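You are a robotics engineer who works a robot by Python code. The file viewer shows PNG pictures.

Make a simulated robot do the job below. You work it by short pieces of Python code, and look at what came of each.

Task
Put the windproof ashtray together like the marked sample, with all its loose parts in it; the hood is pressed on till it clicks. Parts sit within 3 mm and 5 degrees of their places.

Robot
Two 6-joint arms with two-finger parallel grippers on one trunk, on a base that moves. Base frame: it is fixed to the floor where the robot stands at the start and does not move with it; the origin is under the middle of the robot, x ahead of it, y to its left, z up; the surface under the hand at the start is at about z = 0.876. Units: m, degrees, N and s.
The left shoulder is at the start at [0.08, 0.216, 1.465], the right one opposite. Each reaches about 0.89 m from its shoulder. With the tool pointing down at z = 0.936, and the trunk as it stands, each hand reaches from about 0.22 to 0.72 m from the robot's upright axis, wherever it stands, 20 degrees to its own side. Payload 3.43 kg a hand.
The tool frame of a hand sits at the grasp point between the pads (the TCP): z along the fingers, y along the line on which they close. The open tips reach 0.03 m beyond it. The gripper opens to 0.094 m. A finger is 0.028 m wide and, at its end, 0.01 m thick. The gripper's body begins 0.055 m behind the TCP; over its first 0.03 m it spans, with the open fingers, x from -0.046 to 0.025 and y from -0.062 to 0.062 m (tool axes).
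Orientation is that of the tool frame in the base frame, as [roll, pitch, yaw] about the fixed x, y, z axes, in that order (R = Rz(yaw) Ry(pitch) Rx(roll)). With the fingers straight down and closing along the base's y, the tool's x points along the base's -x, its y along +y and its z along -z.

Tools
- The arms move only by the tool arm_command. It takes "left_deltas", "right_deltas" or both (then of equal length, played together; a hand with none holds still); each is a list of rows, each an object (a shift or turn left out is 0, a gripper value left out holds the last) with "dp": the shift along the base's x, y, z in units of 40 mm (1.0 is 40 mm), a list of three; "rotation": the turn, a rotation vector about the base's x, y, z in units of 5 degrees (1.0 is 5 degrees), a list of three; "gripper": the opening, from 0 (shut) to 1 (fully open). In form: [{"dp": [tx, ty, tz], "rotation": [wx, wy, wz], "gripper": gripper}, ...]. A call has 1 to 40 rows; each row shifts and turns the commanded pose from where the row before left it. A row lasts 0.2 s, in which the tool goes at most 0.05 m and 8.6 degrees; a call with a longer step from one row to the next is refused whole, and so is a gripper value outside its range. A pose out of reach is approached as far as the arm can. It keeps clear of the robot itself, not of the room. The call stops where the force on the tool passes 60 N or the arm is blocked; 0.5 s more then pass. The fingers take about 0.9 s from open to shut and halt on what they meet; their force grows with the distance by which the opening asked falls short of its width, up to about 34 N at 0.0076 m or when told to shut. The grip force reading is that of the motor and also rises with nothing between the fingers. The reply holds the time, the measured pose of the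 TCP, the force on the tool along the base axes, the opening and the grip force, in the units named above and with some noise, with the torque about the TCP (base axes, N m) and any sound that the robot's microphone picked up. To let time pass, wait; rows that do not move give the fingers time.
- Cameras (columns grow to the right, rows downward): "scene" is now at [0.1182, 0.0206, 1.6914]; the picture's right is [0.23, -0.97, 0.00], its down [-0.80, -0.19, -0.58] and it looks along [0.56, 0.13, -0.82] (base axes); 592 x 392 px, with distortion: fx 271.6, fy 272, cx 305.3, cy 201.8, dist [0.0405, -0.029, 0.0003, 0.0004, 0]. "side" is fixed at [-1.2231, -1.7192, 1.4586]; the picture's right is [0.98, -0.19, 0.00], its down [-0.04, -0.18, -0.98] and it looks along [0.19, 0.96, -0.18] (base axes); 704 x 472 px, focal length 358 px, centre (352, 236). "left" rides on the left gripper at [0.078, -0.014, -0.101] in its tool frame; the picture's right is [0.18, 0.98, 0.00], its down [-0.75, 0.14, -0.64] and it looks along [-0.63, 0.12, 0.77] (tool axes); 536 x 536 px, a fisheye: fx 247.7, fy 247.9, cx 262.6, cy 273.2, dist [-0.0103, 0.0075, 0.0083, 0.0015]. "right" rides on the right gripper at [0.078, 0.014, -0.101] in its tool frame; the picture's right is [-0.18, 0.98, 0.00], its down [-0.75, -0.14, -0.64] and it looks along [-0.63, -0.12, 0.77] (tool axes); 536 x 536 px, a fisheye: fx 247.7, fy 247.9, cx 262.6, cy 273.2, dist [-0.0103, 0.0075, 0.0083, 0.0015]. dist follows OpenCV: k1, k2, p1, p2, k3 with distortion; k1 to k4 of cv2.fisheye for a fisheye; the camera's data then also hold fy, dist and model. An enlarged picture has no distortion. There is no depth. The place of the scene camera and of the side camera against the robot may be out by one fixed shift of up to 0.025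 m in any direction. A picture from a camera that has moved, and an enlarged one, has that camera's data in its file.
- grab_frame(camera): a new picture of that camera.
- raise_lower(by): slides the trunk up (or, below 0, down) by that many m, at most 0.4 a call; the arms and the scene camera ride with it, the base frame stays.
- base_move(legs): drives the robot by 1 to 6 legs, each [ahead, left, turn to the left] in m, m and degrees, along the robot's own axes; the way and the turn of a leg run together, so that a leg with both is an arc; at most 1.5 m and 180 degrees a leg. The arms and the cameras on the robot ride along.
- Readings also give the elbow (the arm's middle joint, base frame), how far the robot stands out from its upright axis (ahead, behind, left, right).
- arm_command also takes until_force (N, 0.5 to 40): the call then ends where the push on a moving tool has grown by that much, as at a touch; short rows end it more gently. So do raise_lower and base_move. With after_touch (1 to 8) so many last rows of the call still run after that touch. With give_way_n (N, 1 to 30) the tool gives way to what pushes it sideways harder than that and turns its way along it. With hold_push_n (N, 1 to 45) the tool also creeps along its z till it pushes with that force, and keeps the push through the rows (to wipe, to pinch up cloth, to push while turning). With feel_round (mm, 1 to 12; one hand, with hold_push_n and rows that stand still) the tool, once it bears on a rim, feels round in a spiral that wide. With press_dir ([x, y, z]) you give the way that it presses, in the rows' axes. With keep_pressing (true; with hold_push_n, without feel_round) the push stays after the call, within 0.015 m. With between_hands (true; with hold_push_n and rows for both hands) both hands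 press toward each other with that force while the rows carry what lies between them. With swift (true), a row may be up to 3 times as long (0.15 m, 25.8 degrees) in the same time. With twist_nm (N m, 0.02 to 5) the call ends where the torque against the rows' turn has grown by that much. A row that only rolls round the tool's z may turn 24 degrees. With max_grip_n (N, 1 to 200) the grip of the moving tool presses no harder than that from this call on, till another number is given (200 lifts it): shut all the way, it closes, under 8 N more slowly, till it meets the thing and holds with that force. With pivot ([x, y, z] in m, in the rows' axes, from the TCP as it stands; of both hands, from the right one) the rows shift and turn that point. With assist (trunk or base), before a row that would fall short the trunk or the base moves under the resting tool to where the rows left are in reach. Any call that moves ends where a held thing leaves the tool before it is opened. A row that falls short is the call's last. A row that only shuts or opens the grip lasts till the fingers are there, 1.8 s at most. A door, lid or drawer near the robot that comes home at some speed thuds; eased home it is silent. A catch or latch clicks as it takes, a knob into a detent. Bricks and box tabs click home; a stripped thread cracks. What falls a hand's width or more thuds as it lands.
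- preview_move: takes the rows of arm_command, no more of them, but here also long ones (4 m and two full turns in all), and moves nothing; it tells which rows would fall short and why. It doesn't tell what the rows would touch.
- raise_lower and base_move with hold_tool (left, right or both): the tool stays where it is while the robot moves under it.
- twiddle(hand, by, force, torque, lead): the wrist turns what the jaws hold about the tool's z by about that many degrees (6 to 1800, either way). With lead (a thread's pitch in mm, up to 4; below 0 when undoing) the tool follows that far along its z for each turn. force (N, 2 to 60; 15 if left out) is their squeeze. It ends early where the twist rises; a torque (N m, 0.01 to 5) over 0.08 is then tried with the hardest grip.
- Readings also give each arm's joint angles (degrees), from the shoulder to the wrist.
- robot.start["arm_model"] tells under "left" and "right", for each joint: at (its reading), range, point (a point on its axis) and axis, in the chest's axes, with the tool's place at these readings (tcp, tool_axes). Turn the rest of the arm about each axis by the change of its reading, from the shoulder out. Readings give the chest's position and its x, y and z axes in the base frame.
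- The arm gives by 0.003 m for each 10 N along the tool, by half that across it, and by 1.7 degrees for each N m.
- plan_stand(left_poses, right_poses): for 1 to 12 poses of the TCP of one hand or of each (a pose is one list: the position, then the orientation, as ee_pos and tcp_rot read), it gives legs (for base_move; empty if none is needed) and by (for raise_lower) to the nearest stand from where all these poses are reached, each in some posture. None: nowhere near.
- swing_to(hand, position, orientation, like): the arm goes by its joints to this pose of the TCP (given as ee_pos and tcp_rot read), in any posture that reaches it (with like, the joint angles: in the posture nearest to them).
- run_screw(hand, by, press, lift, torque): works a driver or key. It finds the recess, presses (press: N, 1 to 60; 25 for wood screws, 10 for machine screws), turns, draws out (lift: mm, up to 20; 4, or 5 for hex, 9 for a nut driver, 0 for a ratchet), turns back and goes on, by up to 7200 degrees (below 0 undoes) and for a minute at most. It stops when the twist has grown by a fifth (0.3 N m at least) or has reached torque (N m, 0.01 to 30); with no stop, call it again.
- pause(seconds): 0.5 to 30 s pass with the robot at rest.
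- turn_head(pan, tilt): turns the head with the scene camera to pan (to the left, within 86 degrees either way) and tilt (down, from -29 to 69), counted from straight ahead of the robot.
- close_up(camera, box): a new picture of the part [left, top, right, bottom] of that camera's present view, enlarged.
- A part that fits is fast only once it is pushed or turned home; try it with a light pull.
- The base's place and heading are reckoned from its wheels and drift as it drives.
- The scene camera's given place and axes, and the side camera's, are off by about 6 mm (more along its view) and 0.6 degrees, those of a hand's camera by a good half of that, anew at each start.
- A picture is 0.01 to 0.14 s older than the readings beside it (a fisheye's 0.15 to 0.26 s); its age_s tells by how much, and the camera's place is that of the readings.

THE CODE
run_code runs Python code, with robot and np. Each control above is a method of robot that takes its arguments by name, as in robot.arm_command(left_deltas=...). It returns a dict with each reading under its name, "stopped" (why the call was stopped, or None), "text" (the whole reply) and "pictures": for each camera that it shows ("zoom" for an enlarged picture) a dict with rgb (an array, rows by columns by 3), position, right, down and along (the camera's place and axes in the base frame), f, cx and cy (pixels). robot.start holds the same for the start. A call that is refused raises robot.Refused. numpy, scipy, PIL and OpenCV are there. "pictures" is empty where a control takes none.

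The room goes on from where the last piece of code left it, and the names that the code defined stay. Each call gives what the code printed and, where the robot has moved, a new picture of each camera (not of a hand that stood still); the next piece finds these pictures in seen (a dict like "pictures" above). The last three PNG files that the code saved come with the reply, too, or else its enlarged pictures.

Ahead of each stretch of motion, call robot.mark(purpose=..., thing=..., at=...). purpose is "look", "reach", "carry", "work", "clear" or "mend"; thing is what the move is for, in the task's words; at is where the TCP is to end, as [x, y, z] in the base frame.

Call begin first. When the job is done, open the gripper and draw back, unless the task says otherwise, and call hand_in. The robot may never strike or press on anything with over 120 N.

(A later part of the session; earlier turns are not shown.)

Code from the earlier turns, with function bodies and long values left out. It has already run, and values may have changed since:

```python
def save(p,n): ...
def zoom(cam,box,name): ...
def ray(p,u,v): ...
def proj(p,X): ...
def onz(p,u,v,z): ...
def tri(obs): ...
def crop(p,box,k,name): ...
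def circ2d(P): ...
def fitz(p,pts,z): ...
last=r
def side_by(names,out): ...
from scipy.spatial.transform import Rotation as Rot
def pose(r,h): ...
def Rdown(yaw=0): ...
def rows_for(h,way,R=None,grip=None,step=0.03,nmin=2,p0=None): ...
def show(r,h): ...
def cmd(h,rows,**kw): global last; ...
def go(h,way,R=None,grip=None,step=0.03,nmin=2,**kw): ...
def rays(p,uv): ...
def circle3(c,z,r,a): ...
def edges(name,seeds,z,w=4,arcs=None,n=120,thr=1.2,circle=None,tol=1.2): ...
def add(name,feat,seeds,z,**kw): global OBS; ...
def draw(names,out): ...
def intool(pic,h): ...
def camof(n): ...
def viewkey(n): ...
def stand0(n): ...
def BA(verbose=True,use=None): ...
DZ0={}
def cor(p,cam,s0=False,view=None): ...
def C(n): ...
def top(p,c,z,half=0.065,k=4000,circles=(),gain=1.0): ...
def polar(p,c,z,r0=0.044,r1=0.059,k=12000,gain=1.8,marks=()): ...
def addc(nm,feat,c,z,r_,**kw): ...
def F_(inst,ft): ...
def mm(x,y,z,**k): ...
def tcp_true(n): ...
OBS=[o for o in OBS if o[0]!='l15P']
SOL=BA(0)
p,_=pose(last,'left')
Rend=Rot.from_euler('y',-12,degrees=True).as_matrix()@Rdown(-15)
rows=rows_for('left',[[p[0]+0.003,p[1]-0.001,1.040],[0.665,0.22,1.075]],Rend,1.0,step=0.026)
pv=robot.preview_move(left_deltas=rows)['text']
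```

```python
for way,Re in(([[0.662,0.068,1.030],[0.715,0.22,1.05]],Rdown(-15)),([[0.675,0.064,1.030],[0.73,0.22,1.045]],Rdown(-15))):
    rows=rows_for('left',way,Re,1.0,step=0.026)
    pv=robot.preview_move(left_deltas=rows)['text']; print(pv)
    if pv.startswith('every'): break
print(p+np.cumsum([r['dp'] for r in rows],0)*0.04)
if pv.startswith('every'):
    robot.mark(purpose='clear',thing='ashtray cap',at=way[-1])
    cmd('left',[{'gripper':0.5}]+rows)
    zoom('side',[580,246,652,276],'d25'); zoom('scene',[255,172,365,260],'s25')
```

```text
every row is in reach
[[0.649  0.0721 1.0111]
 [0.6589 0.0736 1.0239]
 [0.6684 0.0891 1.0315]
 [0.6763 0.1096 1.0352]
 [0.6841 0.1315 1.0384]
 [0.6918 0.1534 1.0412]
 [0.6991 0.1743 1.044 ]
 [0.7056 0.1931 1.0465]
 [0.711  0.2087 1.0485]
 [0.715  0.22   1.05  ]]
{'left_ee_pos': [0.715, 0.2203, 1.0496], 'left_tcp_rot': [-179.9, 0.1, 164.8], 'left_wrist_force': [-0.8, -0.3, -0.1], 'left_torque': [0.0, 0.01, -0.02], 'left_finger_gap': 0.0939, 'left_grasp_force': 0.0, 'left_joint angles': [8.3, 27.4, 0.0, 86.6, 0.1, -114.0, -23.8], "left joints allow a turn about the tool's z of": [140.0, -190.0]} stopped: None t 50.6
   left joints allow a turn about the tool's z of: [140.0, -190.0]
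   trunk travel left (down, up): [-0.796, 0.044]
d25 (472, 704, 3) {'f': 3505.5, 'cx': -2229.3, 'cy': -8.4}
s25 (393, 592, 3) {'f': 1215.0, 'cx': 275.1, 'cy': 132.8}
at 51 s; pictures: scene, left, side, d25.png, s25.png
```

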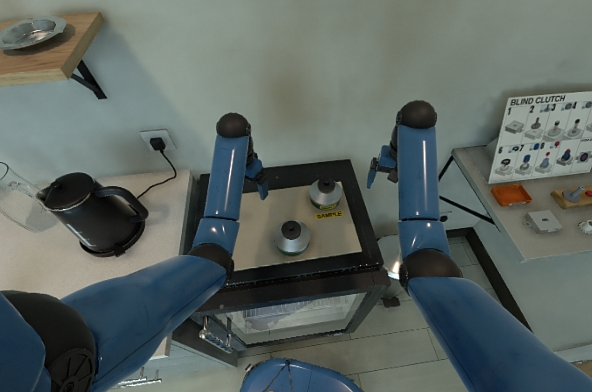

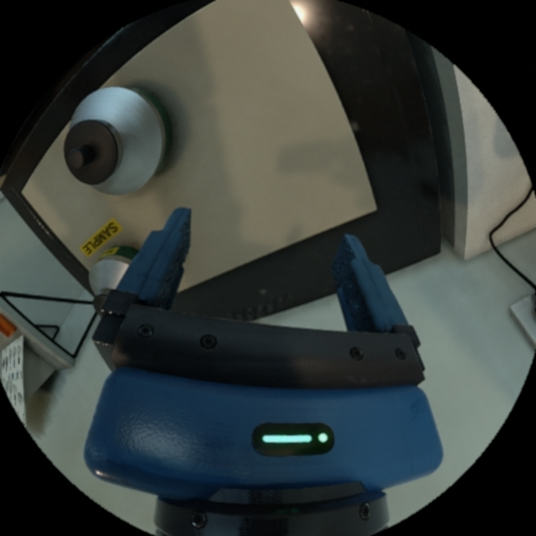

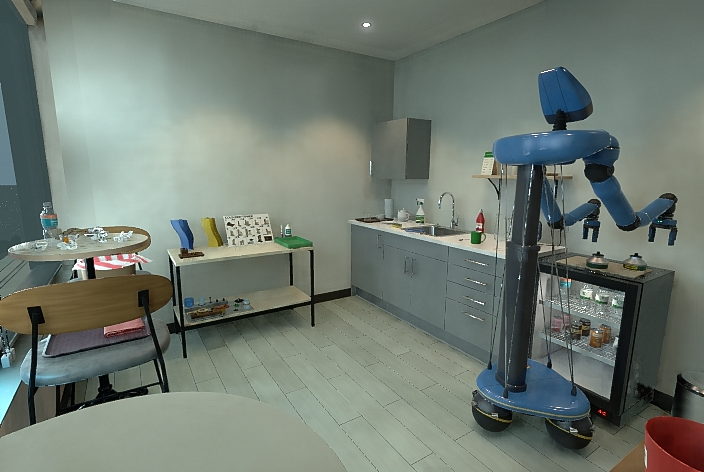

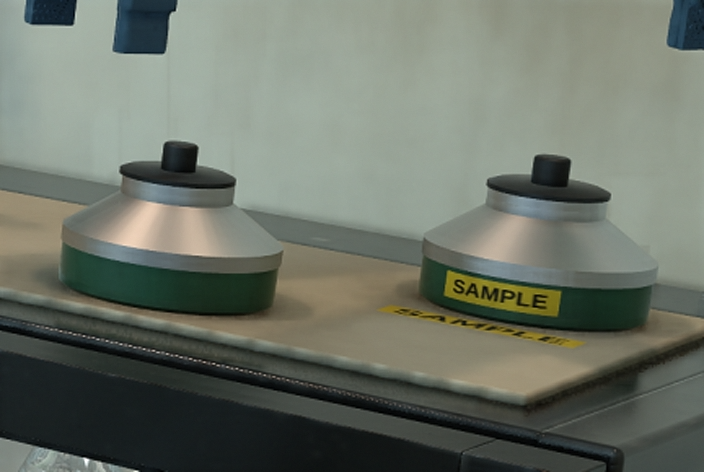

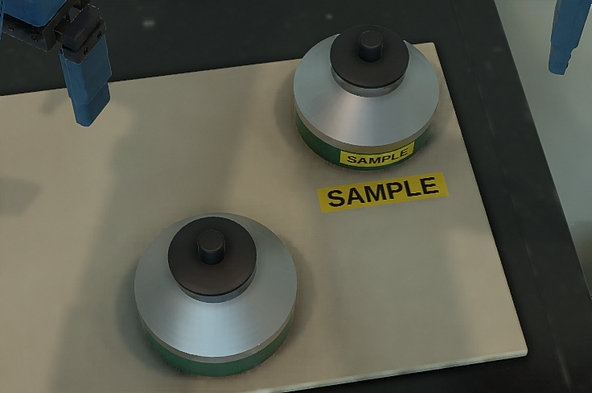

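```python
zoom('left',[62,105,150,195],'l25A'); zoom('right',[360,148,448,238],'r25S')
DZ0['cap@on']=0.0665; DZ0['hood@S']=0.0275; DZ0['cap@S']=0.0665
h=SOL[('c','hood@on')]
addc('l25A','cap@on.out',h,0.9004+0.0665,0.0298,arcs=[(-170,-10)],w=7)
addc('l25A','hood@on.skirt',*F_('hood@on','skirt'),arcs=[(-10,190)],w=4)
addc('s25','cap@on.out',h,0.9004+0.0665,0.0298,arcs=[(-70,100)],w=3)
addc('s25','hood@on.skirt',*F_('hood@on','skirt'),arcs=[(90,300)],w=2.5)
add('s25','hood@S.skirt',[(293,90),(439,90),(366,145),(315,128),(420,126)],0.928,arcs=[(90,280)],w=2.5)
add('s25','cap@S.out',[(330,55),(409,55),(370,25),(343,34),(397,34)],0.967,arcs=[(-90,100)],w=2.5)
SOL=BA(0)
addc('r25S','hood@S.skirt',fitz(C('s25'),[o for o in OBS if o[1]=='hood@S.skirt'][0][2],0.928)[0],0.928,0.0567,arcs=[(130,330)],w=6)
addc('r25S','cap@S.out',fitz(C('s25'),[o for o in OBS if o[1]=='cap@S.out'][0][2],0.967)[0],0.967,0.0298,arcs=[(-30,130)],w=6,thr=0.6)
SOL=BA(0)
for k in('hood@on','cap@on','hood@S','cap@S'): print(k,SOL[('c',k)])
draw(['l25A','r25S','s25'],'a.png')
```

```text
l25A (536, 536, 3) {'f': 658.8, 'cx': 870.9, 'cy': 748.9}
r25S (536, 536, 3) {'f': 851.7, 'cx': -356.6, 'cy': 633.1}
l25A cap@on.out 33 [0.6474 0.0797 0.0306] 0.53
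l25A hood@on.skirt 46 [0.6486 0.0779 0.0564] 0.29
s25 cap@on.out 57 [0.6434 0.0883 0.0302] 0.09
s25 hood@on.skirt 71 [0.6435 0.0874 0.0575] 0.14
s25 hood@S.skirt 64 [0.8393 0.0169 0.0574] 0.11
s25 cap@S.out 48 [0.8402 0.0168 0.0301] 0.24
r25S hood@S.skirt 45 [0.8352 0.0081 0.0584] 0.18
r25S cap@S.out 49 [0.8358 0.0088 0.0306] 0.17
hood@on [0.6431 0.0728 0.0281]
cap@on [0.6423 0.0736 0.0674]
hood@S [0.8375 0.0027 0.0272]
cap@S [0.8376 0.0026 0.0667]
at 51 s; pictures: l25A.png, r25S.png, a.png
```

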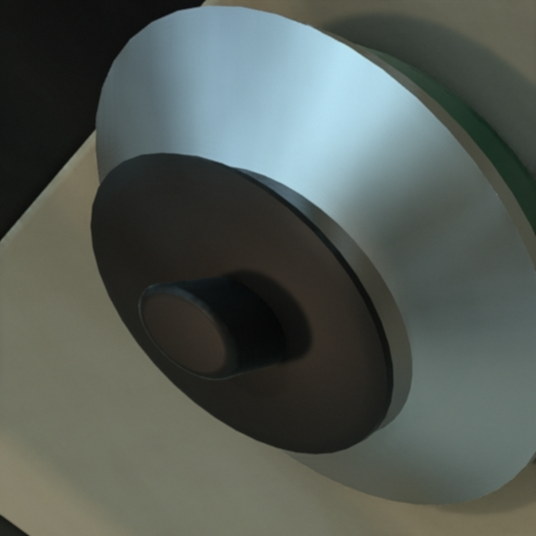

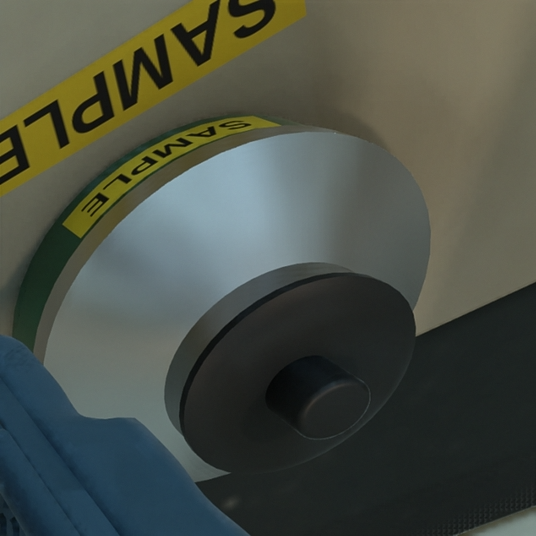

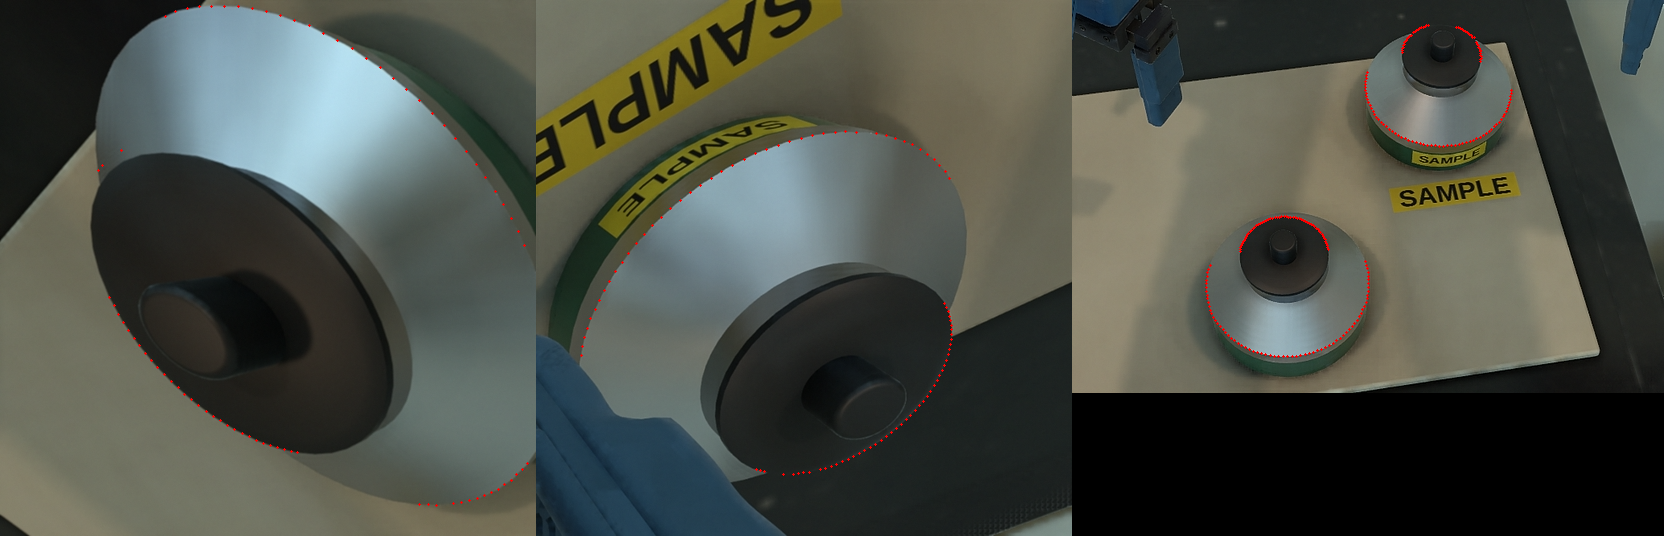

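Request:
hand_in()

```text
Handed in.
```

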